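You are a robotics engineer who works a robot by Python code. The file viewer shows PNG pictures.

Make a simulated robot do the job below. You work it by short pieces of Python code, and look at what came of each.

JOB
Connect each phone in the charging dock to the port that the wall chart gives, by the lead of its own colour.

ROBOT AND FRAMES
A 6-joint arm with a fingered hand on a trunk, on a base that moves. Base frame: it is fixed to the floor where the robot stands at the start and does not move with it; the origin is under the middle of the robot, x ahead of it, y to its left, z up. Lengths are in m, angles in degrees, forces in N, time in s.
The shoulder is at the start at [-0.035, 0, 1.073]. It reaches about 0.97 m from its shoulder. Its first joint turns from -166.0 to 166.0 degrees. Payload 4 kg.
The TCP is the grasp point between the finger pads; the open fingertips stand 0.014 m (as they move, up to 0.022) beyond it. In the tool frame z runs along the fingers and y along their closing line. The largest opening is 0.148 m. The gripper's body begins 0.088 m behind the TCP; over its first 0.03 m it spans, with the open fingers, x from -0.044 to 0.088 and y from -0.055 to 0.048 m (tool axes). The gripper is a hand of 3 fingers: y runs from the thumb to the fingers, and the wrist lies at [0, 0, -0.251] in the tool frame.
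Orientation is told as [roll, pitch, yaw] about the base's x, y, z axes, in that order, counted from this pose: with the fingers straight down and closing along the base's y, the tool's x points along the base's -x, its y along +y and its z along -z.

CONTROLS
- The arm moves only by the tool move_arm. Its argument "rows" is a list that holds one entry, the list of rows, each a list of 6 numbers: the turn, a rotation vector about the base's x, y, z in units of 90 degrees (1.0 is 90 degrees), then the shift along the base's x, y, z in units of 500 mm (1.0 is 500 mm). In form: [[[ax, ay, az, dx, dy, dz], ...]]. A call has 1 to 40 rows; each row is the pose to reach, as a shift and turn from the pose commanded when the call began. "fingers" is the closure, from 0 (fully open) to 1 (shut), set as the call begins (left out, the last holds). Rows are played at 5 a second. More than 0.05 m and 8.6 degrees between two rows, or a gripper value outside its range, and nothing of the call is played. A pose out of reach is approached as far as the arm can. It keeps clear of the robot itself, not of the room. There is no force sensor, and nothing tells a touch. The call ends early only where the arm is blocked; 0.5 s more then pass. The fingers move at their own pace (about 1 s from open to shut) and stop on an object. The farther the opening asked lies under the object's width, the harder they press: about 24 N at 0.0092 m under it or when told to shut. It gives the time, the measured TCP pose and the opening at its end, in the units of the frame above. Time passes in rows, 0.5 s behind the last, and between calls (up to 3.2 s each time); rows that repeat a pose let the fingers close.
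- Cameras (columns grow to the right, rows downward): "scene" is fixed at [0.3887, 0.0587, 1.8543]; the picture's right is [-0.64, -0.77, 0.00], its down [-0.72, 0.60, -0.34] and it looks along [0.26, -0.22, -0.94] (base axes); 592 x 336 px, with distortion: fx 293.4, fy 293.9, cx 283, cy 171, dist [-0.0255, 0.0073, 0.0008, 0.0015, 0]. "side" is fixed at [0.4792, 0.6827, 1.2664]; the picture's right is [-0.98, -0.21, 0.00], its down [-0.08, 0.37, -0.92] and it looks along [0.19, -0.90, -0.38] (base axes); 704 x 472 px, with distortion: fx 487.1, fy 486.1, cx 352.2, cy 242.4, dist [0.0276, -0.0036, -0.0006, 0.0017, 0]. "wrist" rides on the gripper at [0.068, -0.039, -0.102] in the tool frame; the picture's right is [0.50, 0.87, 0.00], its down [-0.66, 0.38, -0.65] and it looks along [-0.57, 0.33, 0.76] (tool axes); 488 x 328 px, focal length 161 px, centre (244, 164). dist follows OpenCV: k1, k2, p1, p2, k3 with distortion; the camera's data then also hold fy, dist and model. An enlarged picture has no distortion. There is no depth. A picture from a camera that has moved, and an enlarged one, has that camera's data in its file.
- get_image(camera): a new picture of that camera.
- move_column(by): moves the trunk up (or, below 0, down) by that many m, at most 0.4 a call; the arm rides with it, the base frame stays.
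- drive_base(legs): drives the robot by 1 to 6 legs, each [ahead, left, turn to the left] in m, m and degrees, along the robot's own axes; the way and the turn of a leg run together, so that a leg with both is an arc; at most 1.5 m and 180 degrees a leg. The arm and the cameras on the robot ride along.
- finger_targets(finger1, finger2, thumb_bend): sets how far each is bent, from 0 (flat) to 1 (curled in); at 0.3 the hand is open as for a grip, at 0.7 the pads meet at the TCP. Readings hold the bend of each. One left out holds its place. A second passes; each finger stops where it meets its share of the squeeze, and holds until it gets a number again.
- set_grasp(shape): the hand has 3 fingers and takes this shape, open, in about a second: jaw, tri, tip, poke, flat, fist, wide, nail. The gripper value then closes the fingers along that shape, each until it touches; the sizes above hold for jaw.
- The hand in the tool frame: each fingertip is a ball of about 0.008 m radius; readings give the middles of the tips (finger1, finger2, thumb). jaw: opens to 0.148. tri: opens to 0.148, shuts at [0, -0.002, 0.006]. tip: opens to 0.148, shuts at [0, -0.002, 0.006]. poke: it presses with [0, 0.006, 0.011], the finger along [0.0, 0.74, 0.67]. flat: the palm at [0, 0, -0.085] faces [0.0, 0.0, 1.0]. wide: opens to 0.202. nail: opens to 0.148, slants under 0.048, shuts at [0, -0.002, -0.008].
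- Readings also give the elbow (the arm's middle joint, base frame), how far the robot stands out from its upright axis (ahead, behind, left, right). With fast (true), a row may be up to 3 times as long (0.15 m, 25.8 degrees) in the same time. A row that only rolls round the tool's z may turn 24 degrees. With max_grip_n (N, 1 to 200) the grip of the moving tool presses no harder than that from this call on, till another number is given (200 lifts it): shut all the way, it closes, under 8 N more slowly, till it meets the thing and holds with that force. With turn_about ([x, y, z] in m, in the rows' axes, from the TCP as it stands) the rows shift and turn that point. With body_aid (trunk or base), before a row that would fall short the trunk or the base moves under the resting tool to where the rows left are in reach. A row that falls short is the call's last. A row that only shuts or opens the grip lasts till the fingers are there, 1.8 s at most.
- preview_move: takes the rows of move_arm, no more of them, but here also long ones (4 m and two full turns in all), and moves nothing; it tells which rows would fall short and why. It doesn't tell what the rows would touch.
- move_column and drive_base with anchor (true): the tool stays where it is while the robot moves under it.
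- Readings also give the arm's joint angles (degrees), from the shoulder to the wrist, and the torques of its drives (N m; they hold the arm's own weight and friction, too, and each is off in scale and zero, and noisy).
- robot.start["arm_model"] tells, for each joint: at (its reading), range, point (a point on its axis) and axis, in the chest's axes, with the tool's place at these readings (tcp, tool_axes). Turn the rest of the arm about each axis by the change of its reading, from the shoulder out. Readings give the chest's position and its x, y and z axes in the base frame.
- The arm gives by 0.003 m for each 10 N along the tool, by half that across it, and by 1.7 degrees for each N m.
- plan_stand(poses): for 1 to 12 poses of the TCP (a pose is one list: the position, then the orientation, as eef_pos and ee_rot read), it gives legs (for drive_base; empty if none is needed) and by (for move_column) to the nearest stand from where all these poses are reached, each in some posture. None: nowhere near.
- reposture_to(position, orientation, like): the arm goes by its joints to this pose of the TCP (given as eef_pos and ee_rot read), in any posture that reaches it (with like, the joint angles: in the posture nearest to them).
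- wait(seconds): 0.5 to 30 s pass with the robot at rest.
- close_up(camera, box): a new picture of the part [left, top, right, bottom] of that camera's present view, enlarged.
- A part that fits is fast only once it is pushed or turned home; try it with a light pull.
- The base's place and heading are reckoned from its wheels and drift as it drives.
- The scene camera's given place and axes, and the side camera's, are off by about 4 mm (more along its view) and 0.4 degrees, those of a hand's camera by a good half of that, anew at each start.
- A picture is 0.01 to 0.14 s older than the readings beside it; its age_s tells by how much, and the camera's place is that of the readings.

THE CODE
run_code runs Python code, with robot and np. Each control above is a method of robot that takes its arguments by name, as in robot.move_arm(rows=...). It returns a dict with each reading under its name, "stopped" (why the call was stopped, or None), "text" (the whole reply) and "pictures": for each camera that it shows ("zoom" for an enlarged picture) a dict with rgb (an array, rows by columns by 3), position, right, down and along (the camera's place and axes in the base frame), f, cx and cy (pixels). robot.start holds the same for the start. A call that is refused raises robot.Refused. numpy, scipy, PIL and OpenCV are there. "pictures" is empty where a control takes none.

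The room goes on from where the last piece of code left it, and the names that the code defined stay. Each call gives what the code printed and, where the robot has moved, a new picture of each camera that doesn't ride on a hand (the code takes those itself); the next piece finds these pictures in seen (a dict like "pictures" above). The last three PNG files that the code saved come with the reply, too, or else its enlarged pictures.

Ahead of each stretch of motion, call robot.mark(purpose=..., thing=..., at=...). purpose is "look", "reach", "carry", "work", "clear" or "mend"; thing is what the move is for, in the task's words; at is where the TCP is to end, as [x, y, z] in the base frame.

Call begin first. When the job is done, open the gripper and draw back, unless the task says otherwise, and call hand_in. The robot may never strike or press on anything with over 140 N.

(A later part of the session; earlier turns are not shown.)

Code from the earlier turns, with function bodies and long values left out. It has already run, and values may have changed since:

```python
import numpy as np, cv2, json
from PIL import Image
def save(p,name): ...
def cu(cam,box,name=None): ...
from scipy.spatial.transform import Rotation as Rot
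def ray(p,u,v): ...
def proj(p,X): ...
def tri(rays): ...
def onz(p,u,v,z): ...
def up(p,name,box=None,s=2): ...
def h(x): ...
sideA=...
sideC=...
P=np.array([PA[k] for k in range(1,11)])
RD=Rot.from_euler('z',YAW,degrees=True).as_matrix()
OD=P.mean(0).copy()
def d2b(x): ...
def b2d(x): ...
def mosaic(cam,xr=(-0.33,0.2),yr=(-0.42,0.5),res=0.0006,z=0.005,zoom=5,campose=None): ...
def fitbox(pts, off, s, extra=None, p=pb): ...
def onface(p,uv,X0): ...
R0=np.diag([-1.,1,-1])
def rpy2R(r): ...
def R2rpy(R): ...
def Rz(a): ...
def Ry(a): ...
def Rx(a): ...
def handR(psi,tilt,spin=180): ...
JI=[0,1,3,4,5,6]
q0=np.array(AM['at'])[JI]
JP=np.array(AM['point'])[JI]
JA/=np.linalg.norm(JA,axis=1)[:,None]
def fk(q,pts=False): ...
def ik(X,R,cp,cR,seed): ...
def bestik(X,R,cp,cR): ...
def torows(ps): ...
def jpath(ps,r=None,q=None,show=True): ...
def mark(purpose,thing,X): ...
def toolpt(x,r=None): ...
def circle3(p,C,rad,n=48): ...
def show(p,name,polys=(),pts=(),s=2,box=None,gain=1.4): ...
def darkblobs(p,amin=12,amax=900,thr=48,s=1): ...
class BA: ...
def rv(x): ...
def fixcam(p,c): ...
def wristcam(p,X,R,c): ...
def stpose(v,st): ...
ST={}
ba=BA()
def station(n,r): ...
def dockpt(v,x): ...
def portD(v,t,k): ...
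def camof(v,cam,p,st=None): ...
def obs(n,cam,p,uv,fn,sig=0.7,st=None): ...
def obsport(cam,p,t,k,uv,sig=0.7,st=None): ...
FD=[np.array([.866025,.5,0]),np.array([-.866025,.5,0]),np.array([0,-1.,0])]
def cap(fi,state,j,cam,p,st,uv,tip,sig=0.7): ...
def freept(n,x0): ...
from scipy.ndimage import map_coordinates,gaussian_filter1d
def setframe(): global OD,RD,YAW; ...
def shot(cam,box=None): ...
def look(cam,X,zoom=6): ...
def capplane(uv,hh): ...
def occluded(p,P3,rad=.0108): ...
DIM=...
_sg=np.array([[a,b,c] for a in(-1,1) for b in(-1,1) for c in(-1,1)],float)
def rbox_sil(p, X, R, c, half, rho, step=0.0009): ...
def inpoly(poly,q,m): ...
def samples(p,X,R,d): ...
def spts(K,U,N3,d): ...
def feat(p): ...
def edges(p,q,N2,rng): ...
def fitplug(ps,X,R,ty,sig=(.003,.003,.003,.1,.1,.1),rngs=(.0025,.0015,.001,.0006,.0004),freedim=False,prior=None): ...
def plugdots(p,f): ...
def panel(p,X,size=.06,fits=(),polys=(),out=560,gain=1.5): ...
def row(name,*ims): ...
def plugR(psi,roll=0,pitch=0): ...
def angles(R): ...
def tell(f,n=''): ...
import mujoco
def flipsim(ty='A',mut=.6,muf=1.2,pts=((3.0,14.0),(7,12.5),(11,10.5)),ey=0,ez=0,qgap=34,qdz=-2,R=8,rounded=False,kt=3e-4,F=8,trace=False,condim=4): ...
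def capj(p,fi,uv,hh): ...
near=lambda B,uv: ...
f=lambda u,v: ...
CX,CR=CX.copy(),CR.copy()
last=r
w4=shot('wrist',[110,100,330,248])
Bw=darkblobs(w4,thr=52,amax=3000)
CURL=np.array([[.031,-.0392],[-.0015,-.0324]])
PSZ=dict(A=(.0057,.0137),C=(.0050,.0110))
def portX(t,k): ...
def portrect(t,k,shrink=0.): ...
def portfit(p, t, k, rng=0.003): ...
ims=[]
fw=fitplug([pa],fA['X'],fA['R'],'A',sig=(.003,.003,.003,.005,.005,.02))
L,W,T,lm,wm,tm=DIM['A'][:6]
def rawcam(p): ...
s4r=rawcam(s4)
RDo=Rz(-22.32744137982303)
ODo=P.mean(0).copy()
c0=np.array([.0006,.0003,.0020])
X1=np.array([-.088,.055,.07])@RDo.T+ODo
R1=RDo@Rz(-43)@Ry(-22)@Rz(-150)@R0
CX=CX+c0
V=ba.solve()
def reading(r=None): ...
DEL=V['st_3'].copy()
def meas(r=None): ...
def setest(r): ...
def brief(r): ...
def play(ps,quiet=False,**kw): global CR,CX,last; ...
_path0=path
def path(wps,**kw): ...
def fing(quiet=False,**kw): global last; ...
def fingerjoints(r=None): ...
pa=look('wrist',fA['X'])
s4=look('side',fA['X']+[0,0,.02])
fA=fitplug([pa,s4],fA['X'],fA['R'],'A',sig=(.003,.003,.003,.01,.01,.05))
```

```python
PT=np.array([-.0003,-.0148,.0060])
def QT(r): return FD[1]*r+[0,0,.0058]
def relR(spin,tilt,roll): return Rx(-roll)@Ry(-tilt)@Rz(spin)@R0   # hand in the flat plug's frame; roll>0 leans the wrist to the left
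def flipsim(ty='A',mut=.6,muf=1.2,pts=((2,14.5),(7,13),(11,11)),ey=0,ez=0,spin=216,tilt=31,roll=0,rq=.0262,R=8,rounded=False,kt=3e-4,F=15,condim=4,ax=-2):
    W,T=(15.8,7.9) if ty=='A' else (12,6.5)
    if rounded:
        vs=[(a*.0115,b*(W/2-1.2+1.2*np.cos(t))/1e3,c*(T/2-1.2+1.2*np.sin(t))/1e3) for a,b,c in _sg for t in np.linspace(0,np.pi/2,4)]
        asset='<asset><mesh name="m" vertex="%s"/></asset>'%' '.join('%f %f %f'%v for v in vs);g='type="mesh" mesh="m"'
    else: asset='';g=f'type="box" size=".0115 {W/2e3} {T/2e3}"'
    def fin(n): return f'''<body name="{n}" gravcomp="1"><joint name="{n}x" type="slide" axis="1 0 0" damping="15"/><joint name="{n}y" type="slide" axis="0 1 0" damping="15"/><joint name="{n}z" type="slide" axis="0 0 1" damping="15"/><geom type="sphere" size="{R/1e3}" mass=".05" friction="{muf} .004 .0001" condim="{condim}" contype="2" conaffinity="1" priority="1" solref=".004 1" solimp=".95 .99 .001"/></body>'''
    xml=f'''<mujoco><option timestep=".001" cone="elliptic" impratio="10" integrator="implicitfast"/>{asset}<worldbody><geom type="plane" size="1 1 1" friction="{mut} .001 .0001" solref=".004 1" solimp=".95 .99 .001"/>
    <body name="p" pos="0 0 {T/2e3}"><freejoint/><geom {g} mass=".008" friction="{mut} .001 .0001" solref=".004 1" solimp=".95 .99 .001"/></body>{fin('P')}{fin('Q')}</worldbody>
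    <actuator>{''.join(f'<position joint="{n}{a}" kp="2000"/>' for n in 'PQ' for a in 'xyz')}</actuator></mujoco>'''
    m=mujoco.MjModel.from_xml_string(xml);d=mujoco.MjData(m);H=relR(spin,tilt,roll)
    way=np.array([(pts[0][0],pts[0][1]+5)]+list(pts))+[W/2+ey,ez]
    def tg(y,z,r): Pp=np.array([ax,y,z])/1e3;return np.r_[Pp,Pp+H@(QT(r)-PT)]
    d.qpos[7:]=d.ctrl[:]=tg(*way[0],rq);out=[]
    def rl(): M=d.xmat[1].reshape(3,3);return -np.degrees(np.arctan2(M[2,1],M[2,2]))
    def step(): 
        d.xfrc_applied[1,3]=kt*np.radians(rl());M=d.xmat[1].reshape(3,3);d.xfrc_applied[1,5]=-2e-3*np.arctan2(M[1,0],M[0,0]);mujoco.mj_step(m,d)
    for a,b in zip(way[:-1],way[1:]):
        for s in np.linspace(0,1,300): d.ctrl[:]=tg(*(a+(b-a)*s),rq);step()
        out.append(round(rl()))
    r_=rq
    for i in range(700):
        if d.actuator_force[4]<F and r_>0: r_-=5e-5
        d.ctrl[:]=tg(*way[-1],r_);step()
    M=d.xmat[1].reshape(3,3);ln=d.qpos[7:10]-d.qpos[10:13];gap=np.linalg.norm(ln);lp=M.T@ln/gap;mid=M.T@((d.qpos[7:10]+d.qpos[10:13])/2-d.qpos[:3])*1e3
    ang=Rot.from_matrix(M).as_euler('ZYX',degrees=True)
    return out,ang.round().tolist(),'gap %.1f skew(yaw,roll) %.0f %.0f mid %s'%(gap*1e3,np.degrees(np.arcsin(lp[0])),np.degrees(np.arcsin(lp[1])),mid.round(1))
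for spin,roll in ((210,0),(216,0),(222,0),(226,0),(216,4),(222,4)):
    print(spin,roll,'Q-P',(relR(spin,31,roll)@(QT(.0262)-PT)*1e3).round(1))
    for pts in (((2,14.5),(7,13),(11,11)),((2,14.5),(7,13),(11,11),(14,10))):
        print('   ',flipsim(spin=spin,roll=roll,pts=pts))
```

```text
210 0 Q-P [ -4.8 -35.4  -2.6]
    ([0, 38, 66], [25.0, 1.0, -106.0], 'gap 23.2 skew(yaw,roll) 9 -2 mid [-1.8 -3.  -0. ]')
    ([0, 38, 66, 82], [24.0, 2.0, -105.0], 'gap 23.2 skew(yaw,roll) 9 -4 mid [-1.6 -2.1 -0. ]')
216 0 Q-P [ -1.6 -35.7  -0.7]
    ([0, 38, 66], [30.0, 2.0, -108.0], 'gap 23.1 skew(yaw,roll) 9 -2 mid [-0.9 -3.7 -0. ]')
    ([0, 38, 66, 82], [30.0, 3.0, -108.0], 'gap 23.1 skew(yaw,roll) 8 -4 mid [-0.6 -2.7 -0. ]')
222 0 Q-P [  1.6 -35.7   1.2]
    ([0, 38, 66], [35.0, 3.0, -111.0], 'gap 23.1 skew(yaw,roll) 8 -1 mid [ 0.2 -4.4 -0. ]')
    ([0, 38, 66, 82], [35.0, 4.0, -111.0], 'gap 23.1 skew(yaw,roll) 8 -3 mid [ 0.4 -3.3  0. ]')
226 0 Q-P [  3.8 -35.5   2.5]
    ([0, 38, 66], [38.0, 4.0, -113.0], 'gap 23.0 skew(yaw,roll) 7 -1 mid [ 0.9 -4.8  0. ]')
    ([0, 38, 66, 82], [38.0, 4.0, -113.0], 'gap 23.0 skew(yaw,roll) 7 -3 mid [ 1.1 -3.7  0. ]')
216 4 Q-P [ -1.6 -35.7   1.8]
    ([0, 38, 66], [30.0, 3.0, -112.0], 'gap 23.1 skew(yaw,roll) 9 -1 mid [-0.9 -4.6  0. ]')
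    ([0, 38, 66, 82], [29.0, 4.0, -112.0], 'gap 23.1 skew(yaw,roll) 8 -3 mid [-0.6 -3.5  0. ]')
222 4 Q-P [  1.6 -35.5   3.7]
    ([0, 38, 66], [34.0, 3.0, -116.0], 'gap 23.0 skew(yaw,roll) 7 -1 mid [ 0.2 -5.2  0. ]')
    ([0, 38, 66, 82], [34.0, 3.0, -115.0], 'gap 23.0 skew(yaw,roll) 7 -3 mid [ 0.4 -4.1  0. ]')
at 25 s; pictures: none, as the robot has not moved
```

```python
def flipsim(ty='A',mut=.6,muf=1.2,pts=((2,14.5),(7,13),(11,11)),ey=0,ez=0,spin=216,tilt=31,roll=0,rq=.0262,R=8,rounded=False,kt=3e-4,F=15,condim=4,ax=-2,kf=5000):
    W,T=(15.8,7.9) if ty=='A' else (12,6.5);H=relR(spin,tilt,roll);S=lambda v:' '.join('%.6f'%x for x in v)
    if rounded:
        vs=[(a*.0115,b*(W/2-1.2+1.2*np.cos(t))/1e3,c*(T/2-1.2+1.2*np.sin(t))/1e3) for a,b,c in _sg for t in np.linspace(0,np.pi/2,4)]
        asset='<asset><mesh name="m" vertex="%s"/></asset>'%' '.join('%f %f %f'%v for v in vs);g='type="mesh" mesh="m"'
    else: asset='';g=f'type="box" size=".0115 {W/2e3} {T/2e3}"'
    def fin(n,pos,e): return f'''<body name="{n}" pos="{S(pos)}" gravcomp="1"><joint name="{n}r" type="slide" axis="{S(H@e)}" damping="20"/><joint name="{n}z" type="slide" axis="{S(H[:,2])}" damping="20"/><geom type="sphere" size="{R/1e3}" mass=".05" friction="{muf} .004 .0001" condim="{condim}" contype="2" conaffinity="1" priority="1" solref=".004 1" solimp=".95 .99 .001"/></body>'''
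    xml=f'''<mujoco><option timestep=".001" cone="elliptic" impratio="10" integrator="implicitfast"/>{asset}<worldbody><geom type="plane" size="1 1 1" friction="{mut} .001 .0001" solref=".004 1" solimp=".95 .99 .001"/>
    <body name="p" pos="0 0 {T/2e3}"><freejoint/><geom {g} mass=".008" friction="{mut} .001 .0001" solref=".004 1" solimp=".95 .99 .001"/></body>
    <body gravcomp="1"><inertial pos="0 0 0" mass=".3" diaginertia="1e-3 1e-3 1e-3"/><joint name="x" type="slide" axis="1 0 0" damping="80"/><joint name="y" type="slide" axis="0 1 0" damping="80"/><joint name="z" type="slide" axis="0 0 1" damping="60"/>{fin('P',[0,0,0],FD[2])}{fin('Q',H@(QT(rq)-PT),FD[1])}</body></worldbody>
    <actuator><position joint="x" kp="3000"/><position joint="y" kp="3000"/><position joint="z" kp="3000"/>{''.join(f'<position joint="{n}{a}" kp="{kf}"/>' for n in 'PQ' for a in 'rz')}</actuator></mujoco>'''
    m=mujoco.MjModel.from_xml_string(xml);d=mujoco.MjData(m)
    way=np.array([(pts[0][0],pts[0][1]+5)]+list(pts))+[W/2+ey,ez]
    d.qpos[7:10]=d.ctrl[:3]=np.r_[ax,way[0]]/1e3;out=[]
    def rl(): M=d.xmat[1].reshape(3,3);return -np.degrees(np.arctan2(M[2,1],M[2,2]))
    def step(): 
        d.xfrc_applied[1,3]=kt*np.radians(rl());M=d.xmat[1].reshape(3,3);d.xfrc_applied[1,5]=-2e-3*np.arctan2(M[1,0],M[0,0]);mujoco.mj_step(m,d)
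    for a,b in zip(way[:-1],way[1:]):
        for s in np.linspace(0,1,300): d.ctrl[1:3]=(a+(b-a)*s)/1e3;step()
        out.append(round(rl()))
    for i in range(700):
        if -d.actuator_force[5]<F and d.ctrl[5]>-rq: d.ctrl[5]-=5e-5
        step()
    M=d.xmat[1].reshape(3,3);ln=d.xpos[3]-d.xpos[4];gap=np.linalg.norm(ln);lp=M.T@ln/gap;mid=M.T@((d.xpos[3]+d.xpos[4])/2-d.qpos[:3])*1e3
    ang=Rot.from_matrix(M).as_euler('ZYX',degrees=True)
    return '%s ypr %s gap %.1f skew(yaw,roll) %.0f %.0f mid %s'%(out,ang.round().tolist(),gap*1e3,np.degrees(np.arcsin(lp[0])),np.degrees(np.arcsin(lp[1])),mid.round(1)[:2])
for spin,roll in ((204,0),(210,0),(216,-3),(222,-6),(216,-7)):
    print(spin,roll,'Q-P',(relR(spin,31,roll)@(QT(.0262)-PT)*1e3).round(1))
    for pts in (((2,14.5),(7,13),(11,11)),((2,14.5),(7,13),(11,11),(14.5,10))):
        print('   ',flipsim(spin=spin,roll=roll,pts=pts))
```

```text
204 0 Q-P [ -7.9 -34.6  -4.5]
    [0, 36, 60] ypr [11.0, -0.0, -97.0] gap 22.6 skew(yaw,roll) 5 -0 mid [-3.  -2.6]
    [0, 36, 60, -1] ypr [-0.0, -1.0, -16.0] gap 28.8 skew(yaw,roll) 4 74 mid [-8.5 -1.4]
210 0 Q-P [ -4.8 -35.4  -2.6]
    [0, 35, 64] ypr [16.0, -0.0, -100.0] gap 22.5 skew(yaw,roll) 4 0 mid [-2.  -3.2]
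    [0, 35, 64, 31] ypr [4.0, -0.0, -18.0] gap 28.9 skew(yaw,roll) 3 75 mid [-6.8 -1.2]
216 -3 Q-P [ -1.6 -35.6  -2.6]
    [0, 35, 64] ypr [21.0, 0.0, -100.0] gap 22.5 skew(yaw,roll) 3 0 mid [-0.9 -3.2]
    [0, 35, 64, 43] ypr [8.0, -0.0, -17.0] gap 28.9 skew(yaw,roll) 2 76 mid [-4.2 -1.2]
222 -6 Q-P [  1.6 -35.6  -2.5]
    [0, 35, 64] ypr [26.0, -0.0, -101.0] gap 22.5 skew(yaw,roll) 3 -0 mid [ 0.1 -3.2]
    [0, 35, 64, 59] ypr [12.0, -0.0, -18.0] gap 28.9 skew(yaw,roll) 1 75 mid [-1.8 -1.2]
216 -7 Q-P [ -1.6 -35.4  -5.1]
    [0, 35, 55] ypr [21.0, -0.0, -97.0] gap 22.5 skew(yaw,roll) 3 -0 mid [-0.7 -2.5]
    [0, 35, 55, 0] ypr [8.0, -0.0, -16.0] gap 28.5 skew(yaw,roll) 1 74 mid [-4.4 -1.5]
at 25 s; pictures: none, as the robot has not moved
```

```python
def flatframe(f):
    X=f['X'].copy();X[2]=OD[2];return X,plugR(angles(f['R'])[0])
def Ppose(f,ax,y,z,spin=210,tilt=31,roll=0):
    X,Rp=flatframe(f);H=Rp@relR(spin,tilt,roll);W=DIM[f['ty']][1]
    return X+Rp@np.array([ax/1e3,W/2+y/1e3,z/1e3])-H@PT,H
def two(f,size=.06,name='a.png',fit=True,**kw):
    X=f['X'];pa=look('wrist',X);pb=look('side',X)
    if fit: f=fitplug([pa,pb],f['X'],f['R'],f['ty'],**kw);tell(f)
    row(name,panel(pa,X,size,[f]),panel(pb,X,size,[f]));return f
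mark('reach','large plug of the yellow lead',Ppose(fA,-2,2,14.5)[0])
ps=path([Ppose(fA,-2,2,20),Ppose(fA,-2,2,14.5)],v=.004,w=2,blend=.15);play(ps)
f1_=two(fA,sig=(.003,.003,.003,.1,.1,.1))
```

```text
t 26.1  D [-79.6  42.8  23.6] read-cmd [1.  0.3 0.8] [ 0.1 -0.4 -0. ] bend [1.0, 0.6, 0.35] tips [[-23.3, 12.8, 4.9], [0.4, -13.1, 5.0]] 
  q [11.9, 18.1, 0.0, 105.8, -44.1, 32.1, 148.8] tq [1.47, -15.28, -0.64, -4.44, -0.09, 0.24, 0.06]
 pos mm [-79.4  46.4   4.3] head,pitch,roll [-41.4   1.3   4.5] sd [0.11 0.13 0.23 1.51 0.95 0.62] inl 0.72/106
at 26 s; pictures: scene, side, a.png
```

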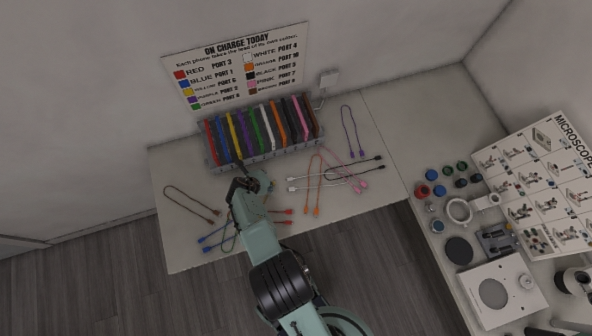

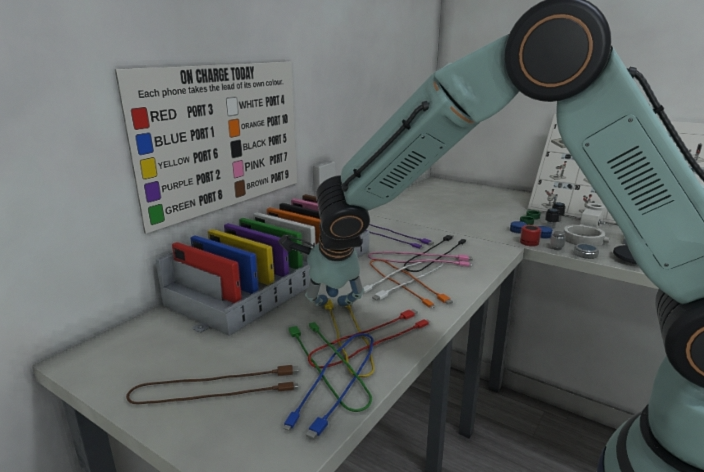

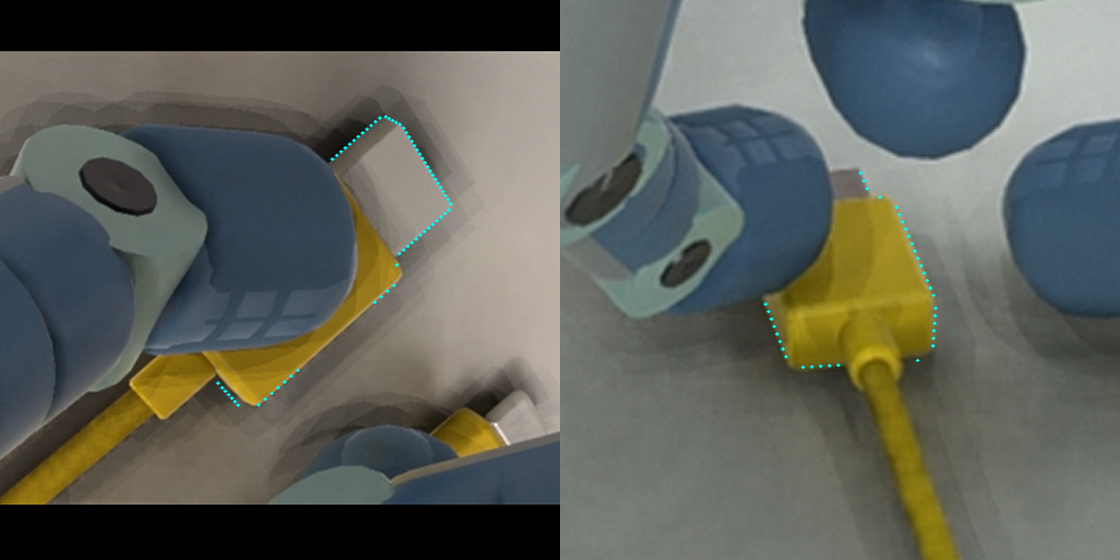

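```python
def tipped(f,th,slide=0):
    X,Rp=flatframe(f);W,T=DIM[f['ty']][1:3];M=Rx(-th)
    return dict(f,X=X+Rp@(np.array([0,W/2+slide,0])+M@np.array([0,-W/2,T/2])),R=Rp@M)
mark('work','large plug of the yellow lead',Ppose(fA,-2,7.5,13.8)[0])
ps=path([Ppose(fA,-2,7.5,13.8)],v=.002,w=2);play(ps)
f1_=two(tipped(fA,33),sig=(.003,.003,.003,.3,.1,.2))
```

```text
t 27.5  D [-75.9  46.9  22.9] read-cmd [0.2 0.7 0.1] [ 0.1 -0.2 -0.1] bend [1.0, 0.6, 0.69] tips [[-23.3, 12.8, 4.9], [-0.1, -10.3, 4.4]] 
  q [11.5, 18.6, 0.0, 105.1, -44.1, 32.6, 149.0] tq [0.34, -15.62, -0.21, -5.34, 0.08, -0.03, 0.0]
 pos mm [-77.8  46.5   4.8] head,pitch,roll [-41.9  -1.  -40.3] sd [0.1  0.1  0.35 2.32 1.4  0.31] inl 0.59/111
at 28 s; pictures: scene, side, a.png
```

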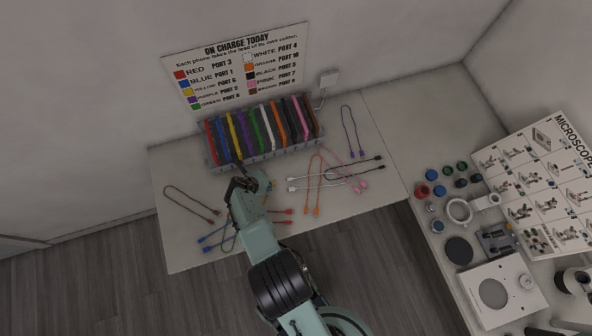

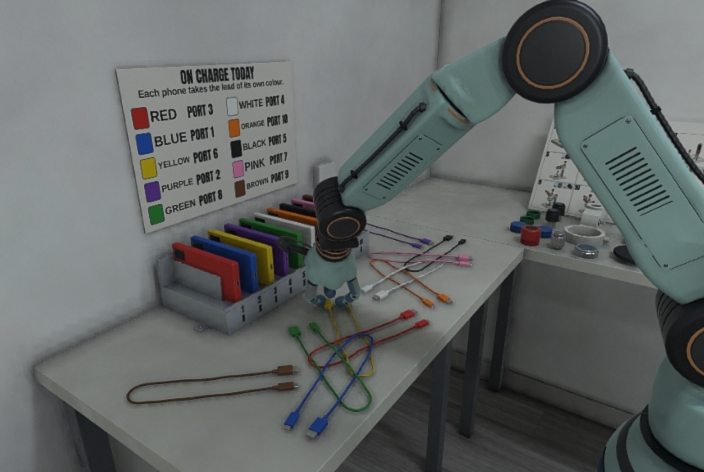

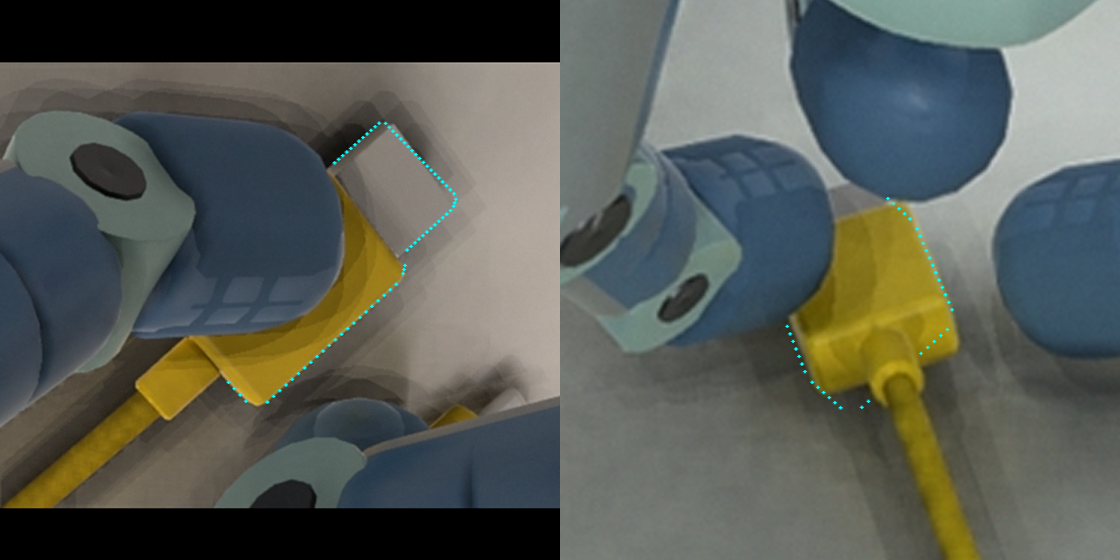

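```python
def multi(ps,inits,**kw):
    fs=[fitplug(ps,g['X'],g['R'],g['ty'],**kw) for g in inits];fs.sort(key=lambda f:-f['inl']);return fs[0]
def twom(inits,size=.06,name='a.png',**kw):
    X=np.mean([g['X'] for g in inits],0);pa=look('wrist',X);pb=look('side',X)
    f=multi([pa,pb],inits,**kw);tell(f);row(name,panel(pa,f['X'],size,[f]),panel(pb,f['X'],size,[f]));return f
ps=path([Ppose(fA,-2,12,13.3)],v=.002,w=2);play(ps)
f1_=twom([tipped(fA,a) for a in (15,30,45,60)],sig=(.003,.003,.003,.2,.1,.2))
```

```text
t 28.6  D [-72.9  50.3  22.4] read-cmd [ 0.7 -0.1 -0.2] [ 0.1 -0.1 -0.1] bend [1.0, 0.6, 0.35] tips [[-23.3, 12.8, 4.9], [0.5, -13.4, 6.0]] 
  q [11.2, 19.2, 0.0, 104.2, -43.8, 33.1, 148.8] tq [0.17, -17.97, -0.72, -6.4, -0.3, 0.02, 0.03]
 pos mm [-78.4  46.7   3.9] head,pitch,roll [-42.   -0.8  -0.1] sd [0.08 0.09 0.14 1.13 0.59 0.41] inl 0.74/111
at 29 s; pictures: scene, side, a.png
```

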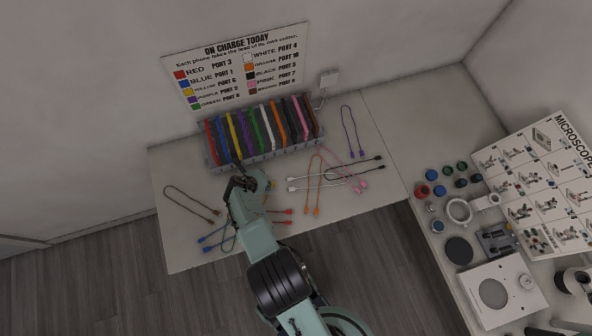

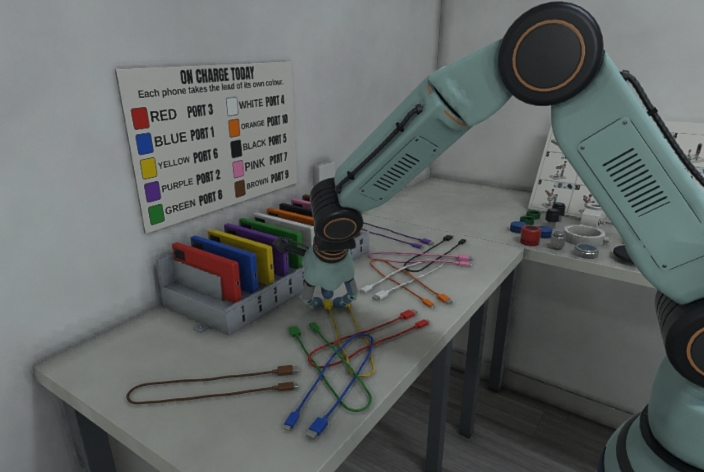

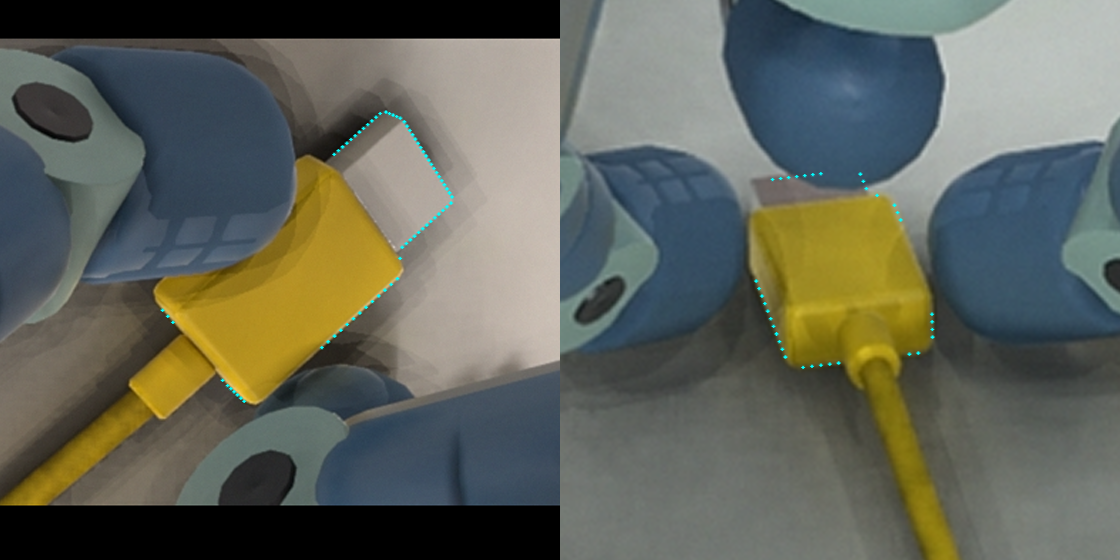

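```python
fA=f1_;PT=np.array([.0002,-.0138,.0060]);kw=dict(spin=210,tilt=31,roll=2.5)
mark('mend','large plug of the yellow lead',Ppose(fA,-2,7.5,12,**kw)[0])
ps=path([Ppose(fA,-2,7,19,**kw),Ppose(fA,-2,4.5,18,**kw),Ppose(fA,-2,4.5,13.8,**kw),Ppose(fA,-2,7.5,12,**kw)],v=.003,w=2,blend=.1);play(ps)
f1_=twom([tipped(fA,a) for a in (15,30,45,60)],sig=(.003,.003,.003,.2,.1,.2))
```

```text
t 30.5  D [-75.4  49.   21.1] read-cmd [1.6 1.  0.4] [ 0.1 -0.3 -0.2] bend [1.0, 0.6, 0.35] tips [[-23.3, 12.8, 4.9], [0.5, -13.4, 6.0]] 
  q [10.6, 19.9, 0.0, 103.3, -44.1, 35.6, 148.2] tq [0.85, -18.79, -0.33, -6.2, -0.36, -0.01, 0.04]
 pos mm [-78.2  46.5   3.9] head,pitch,roll [-41.9  -0.7  -0.6] sd [0.1  0.09 0.17 1.16 0.7  0.47] inl 0.78/116
at 31 s; pictures: scene, side, a.png
```

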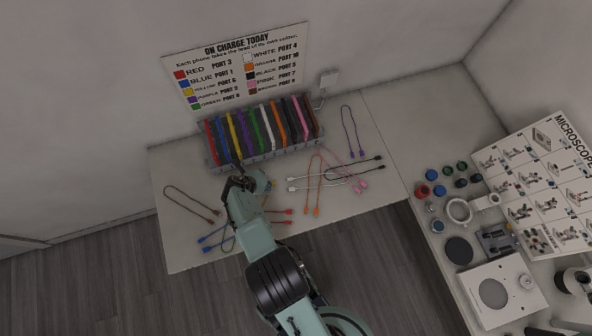

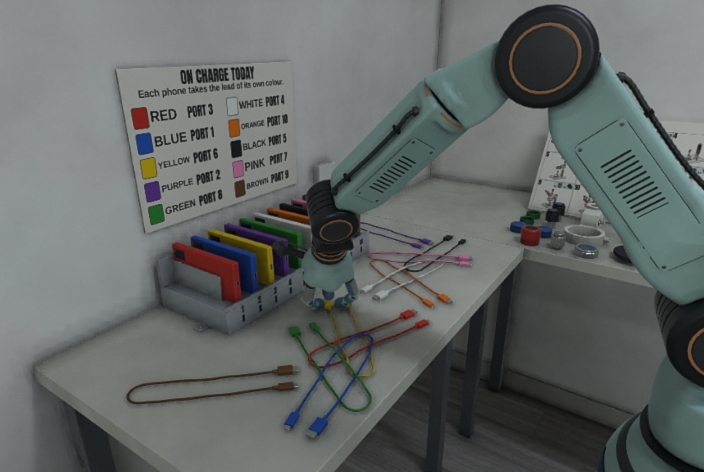

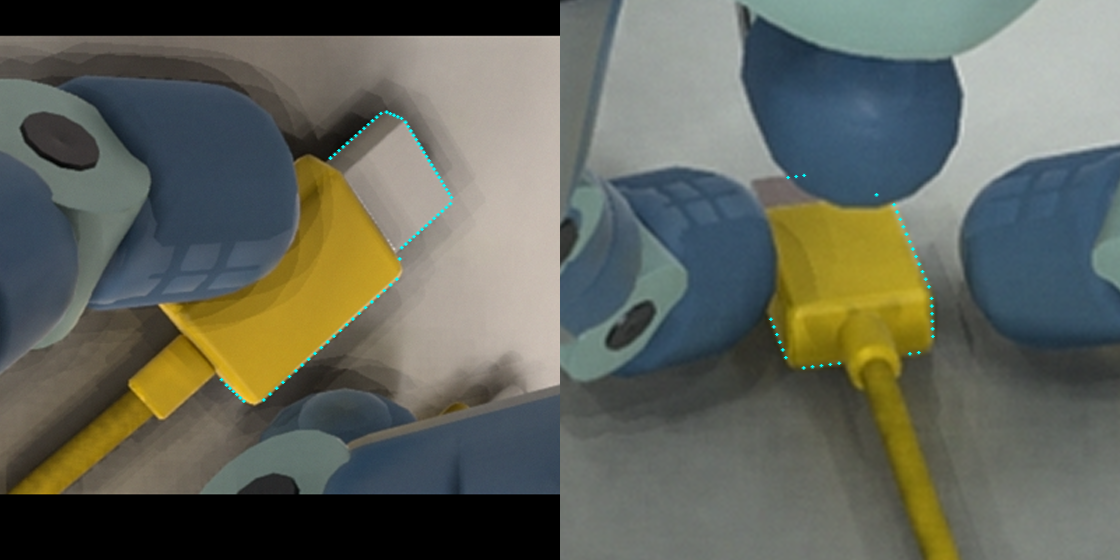

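```python
fA=f1_
mark('mend','large plug of the yellow lead',Ppose(fA,-2,3.5,13.3,**kw)[0])
ps=[Ppose(fA,-2,*a,**kw) for a in [(7,15),(5.5,18),(3.5,18.5),(3.5,17),(3.5,15),(3.5,13.8),(3.5,13.3)]];play(ps)
f1_=twom([tipped(fA,a) for a in (0,15,30,45)],sig=(.003,.003,.003,.2,.1,.2))
```

```text
t 32.0  D [-77.9  45.8  22.4] read-cmd [2.2 0.5 0.9] [ 0.1 -0.5 -0.2] bend [1.0, 0.6, 0.69] tips [[-23.3, 12.8, 4.9], [0.5, -12.4, 5.2]] 
  q [10.9, 19.3, 0.0, 103.7, -43.9, 35.5, 147.9] tq [0.93, -14.83, -0.37, -3.83, 0.16, 0.37, 0.04]
 pos mm [-79.2  47.3   4.2] head,pitch,roll [-40.9   1.    5.5] sd [0.11 0.16 0.23 1.13 0.77 0.62] inl 0.74/116
at 32 s; pictures: scene, side, a.png
```

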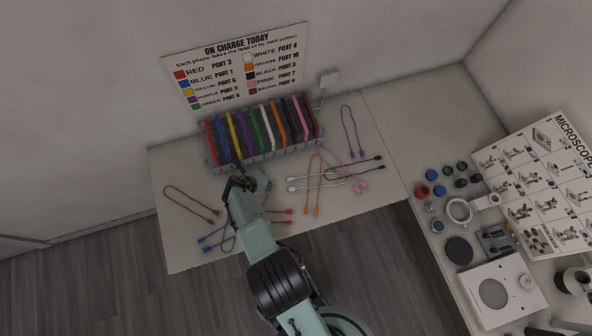

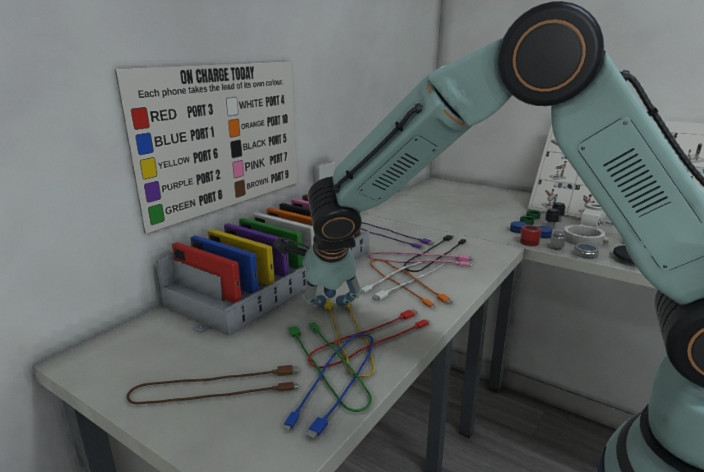

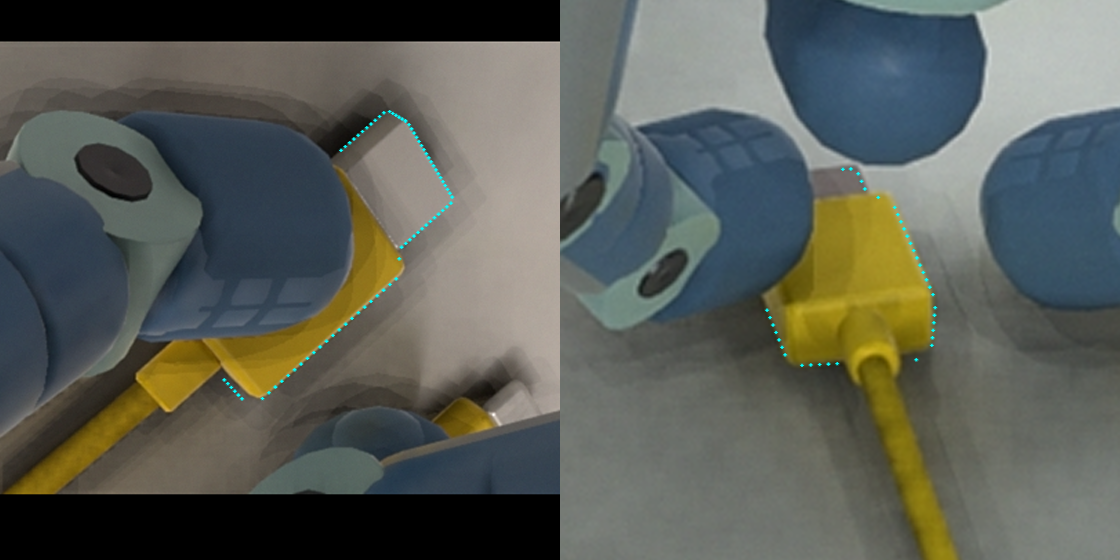

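```python
def handoff(f):
    pa=look('wrist',f['X']);g=fitplug([pa],f['X'],f['R'],f['ty'],sig=(.003,.003,.003,.005,.005,.005));return -(g['X']-f['X'])@flatframe(f)[1]*1e3,g['sd'][:3]
print(handoff(fA))
ps=[Ppose(fA,-2,*a,**kw) for a in [(4.5,13),(5.5,12.6),(6.5,12.1),(7.5,11.5),(8.5,10.8)]];play(ps)
f1_=twom([tipped(fA,a) for a in (0,15,30,45,60)],sig=(.003,.003,.003,.2,.1,.2))
```

```text
(array([0.2432, 1.8062, 2.7605]), array([0.0684, 0.149 , 0.2337]))
t 33.3  D [-74.5  49.5  19.9] read-cmd [-2.4 -0.1  1.5] [ 0.  -0.4 -0.3] bend [1.0, 0.6, 0.69] tips [[-23.3, 12.8, 4.9], [0.2, -9.3, 3.1]] 
  q [10.5, 19.9, 0.0, 103.2, -44.1, 35.8, 148.3] tq [-0.72, -15.36, -0.37, -4.13, 0.27, -0.3, 0.06]
 pos mm [-77.8  46.2   1.2] head,pitch,roll [-42.1  -1.1  -1.2] sd [0.11 0.12 0.22 1.48 0.92 0.6 ] inl 0.66/117
at 33 s; pictures: scene, side, a.png
```

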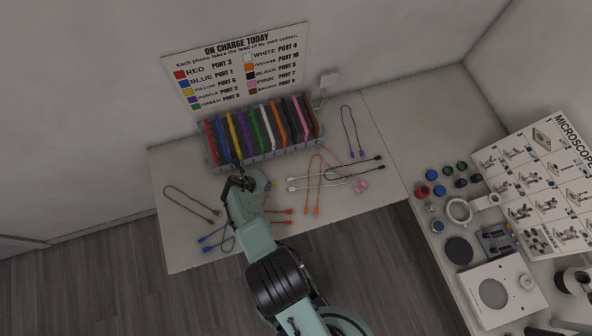

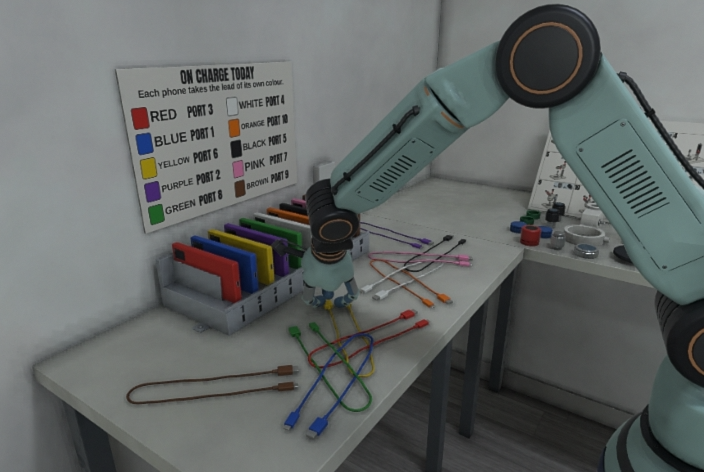

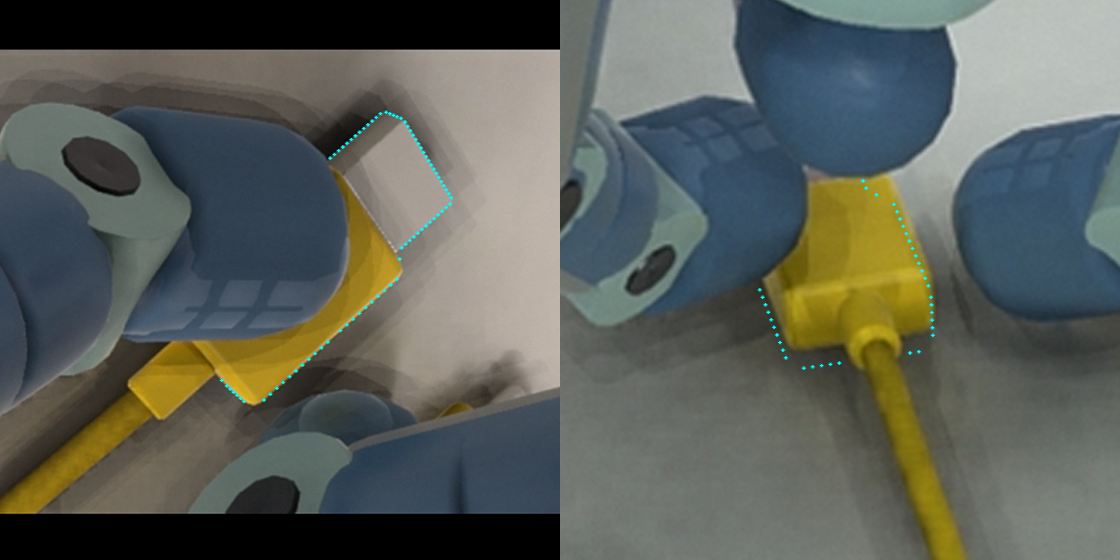

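```python
def jac(r,P):
    q=np.array(r['joint angles'])[JI];cp=np.array(r['chest position']);cR=np.array(r['chest axes']).T
    R=np.eye(3);t=np.zeros(3);J=[]
    for i in range(6):
        o=cR@(R@JP[i]+t)+cp;a=cR@R@JA[i];J.append(np.cross(a,P-o))
        Ri=Rot.from_rotvec(JA[i]*np.radians(q[i]-q0[i])).as_matrix();t=t+R@(JP[i]-Ri@JP[i]);R=R@Ri
    return np.array(J)
TS=np.array([.5,.5,.3,.07,.07,.05])
def force(tq,tq0,r=None,P=None):
    r=r or last;J=jac(r,toolpt(PT,r) if P is None else P);d=(np.array(tq)-np.array(tq0))[JI]
    F,*_=np.linalg.lstsq(J/TS[:,None],-d/TS,rcond=None);return F
free=[.5,-18.3,-.5,-6.3,-.32,0,.04];Rp=flatframe(fA)[1]
for nm,tq in [('1a',[1.47,-15.28,-0.64,-4.44,-0.09,0.24,0.06]),('1b',[0.34,-15.62,-0.21,-5.34,0.08,-0.03,0.0]),('3a',[0.93,-14.83,-0.37,-3.83,0.16,0.37,0.04]),('3b',last['joint torques'])]:
    print(nm,(force(tq,free)@Rp).round(1))
print(handoff(fA))
s5=look('side',fA['X']);w5=look('wrist',fA['X'])
g=fitplug([s5],fA['X'],fA['R'],'A',sig=(.001,.001,.001,.01,.01,.2));tell(g)
row('a.png',panel(s5,fA['X']+[0,0,.006],.06,[g],out=900,gain=1.8),panel(w5,fA['X']+[0,0,.006],.05,out=900,gain=1.8))
```

```text
1a [-1.3  0.9  5.4]
1b [ 0.4 -0.3  4. ]
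3a [0.5 1.3 5.6]
3b [ 1.5 -1.2  5.7]
(array([-0.4446, -0.0646,  2.6489]), array([0.0702, 0.1542, 0.2298]))
 pos mm [-78.1  46.5   3.8] head,pitch,roll [-41.9  -0.7  -0.7] sd [0.86 0.18 0.5  0.55 0.57 0.75] inl 0.81/32
at 33 s; pictures: a.png
```

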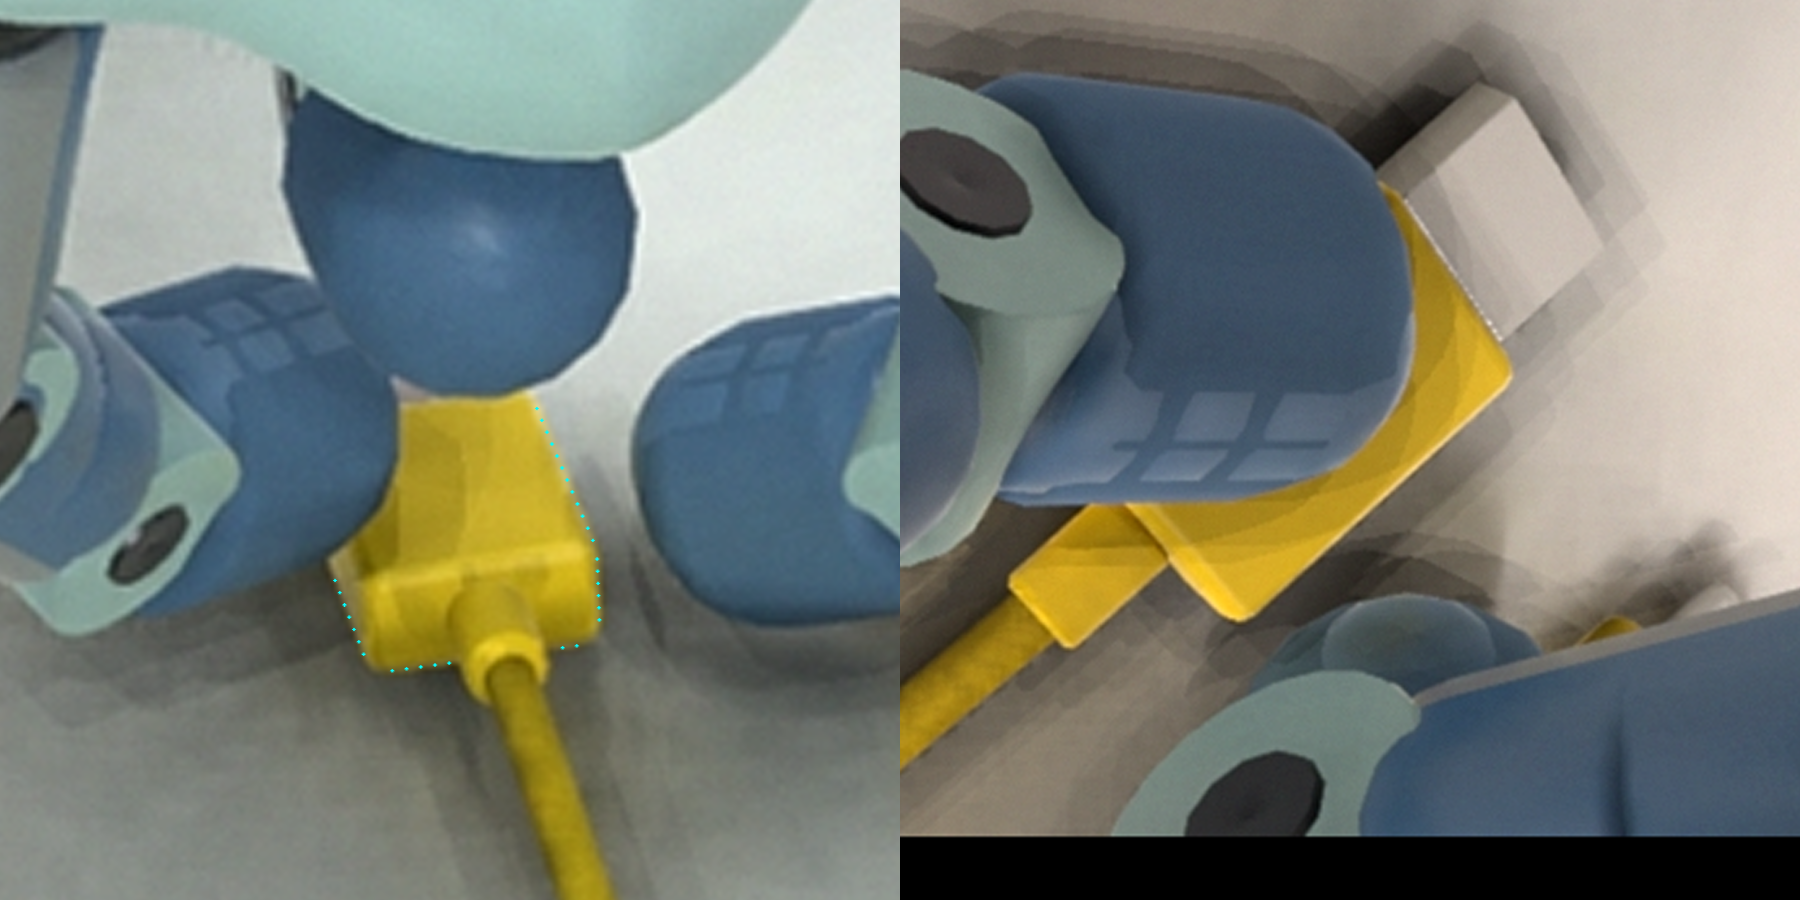

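```python
def probe(f,inits):
    Rp=flatframe(f)[1];print('F',(force(last['joint torques'],free)@Rp).round(1))
    s5=look('side',f['X']);w5=look('wrist',f['X'])
    g=multi([s5],inits,sig=(.001,.002,.002,.02,.05,.2));tell(g)
    row('a.png',panel(s5,f['X']+[0,0,.006],.06,[g],out=640,gain=1.8),panel(w5,f['X']+[0,0,.006],.05,out=640,gain=1.8));return g
ps=[Ppose(fA,-2,*a,**kw) for a in [(9.3,10.8),(10.2,10.8),(11,10.8)]];play(ps)
g=probe(fA,[tipped(fA,a) for a in (0,15,30,45,60)])
```

```text
t 34.3  D [-72.9  51.4  19.9] read-cmd [-1.3  1.   0.6] [ 0.2 -0.2 -0.2] bend [1.0, 0.61, 0.35] tips [[-21.5, 13.4, 5.8], [-0.8, -13.6, 5.6]] 
  q [10.3, 20.3, 0.0, 102.7, -44.0, 36.0, 148.2] tq [0.99, -18.34, -0.45, -5.81, -0.19, 0.09, -0.05]
F [0.7 0.4 0.2]
 pos mm [-78.   46.7   3.9] head,pitch,roll [-42.1   0.1   0. ] sd [0.95 0.23 0.69 0.98 2.7  1.13] inl 0.77/26
at 34 s; pictures: scene, side, a.png
```

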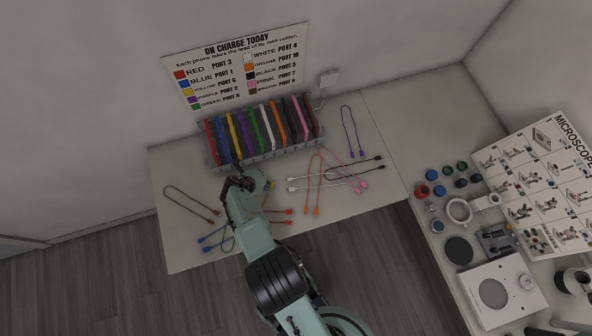

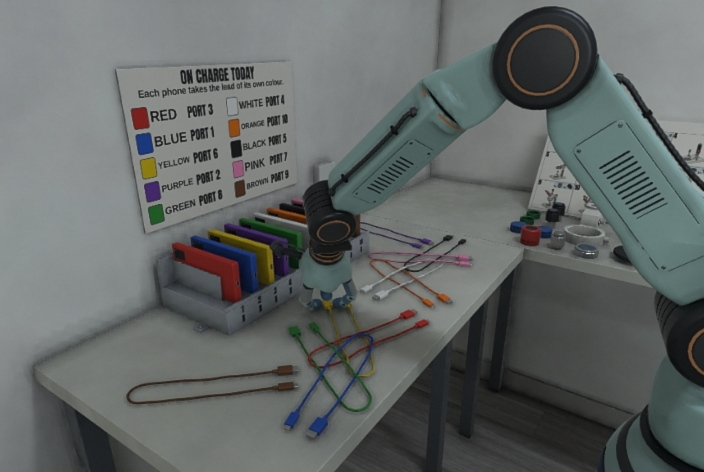

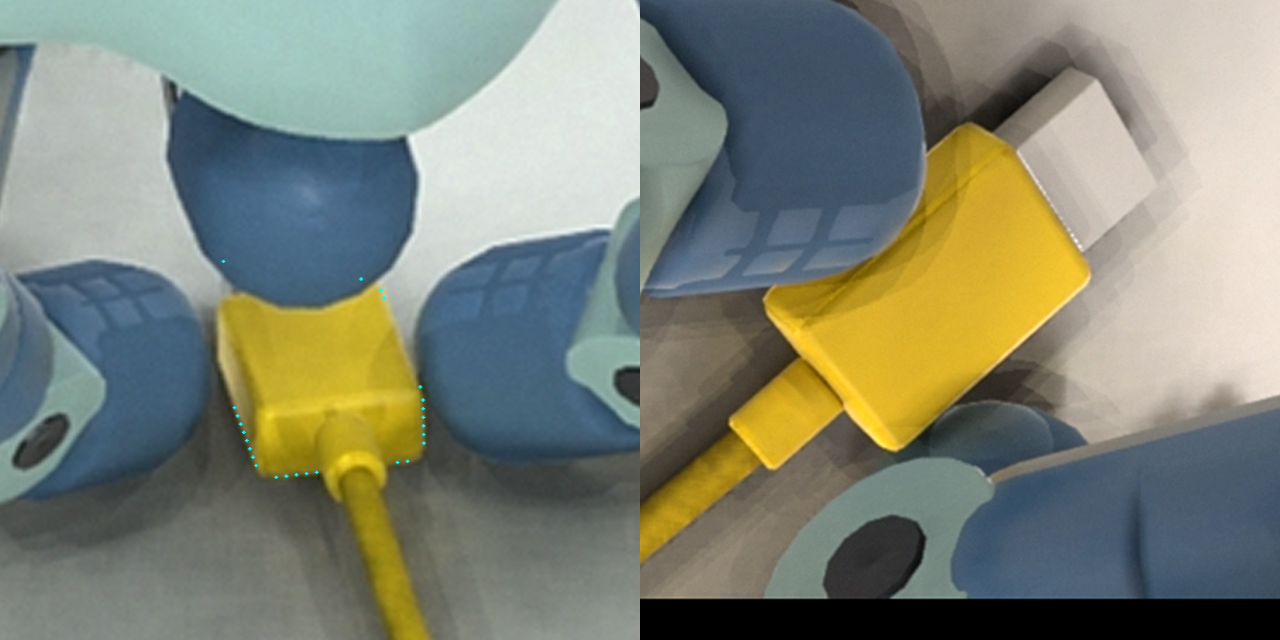

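```python
free=list(np.mean([free,last['joint torques']],0))
fA=dict(g,X=np.r_[g['X'][:2],OD[2]+.004])
mark('mend','large plug of the yellow lead',Ppose(fA,-2,5.8,11.8,**kw)[0])
ps=[Ppose(fA,-2,*a,**kw) for a in [(10,12.5),(8,15),(6,16),(5.8,15),(5.8,13.8),(5.8,12.8),(5.8,11.8)]];play(ps)
g=probe(fA,[tipped(fA,a) for a in (0,15,30,45)])
```

```text
t 36.2  D [-76.1  47.7  20.9] read-cmd [0.8 1.4 0.5] [ 0.2 -0.2  0. ] bend [1.0, 0.6, 0.35] tips [[-23.1, 13.0, 6.2], [-0.8, -13.6, 5.6]] 
  q [10.6, 19.8, 0.0, 103.4, -44.1, 35.6, 148.1] tq [0.76, -18.15, -0.46, -6.19, -0.25, 0.0, 0.01]
F [-0.2 -0.2  0.2]
 pos mm [-78.3  46.4   3.9] head,pitch,roll [-42.3   0.1  -0. ] sd [0.95 0.23 0.69 0.97 2.7  1.07] inl 0.82/33
at 36 s; pictures: scene, side, a.png
```

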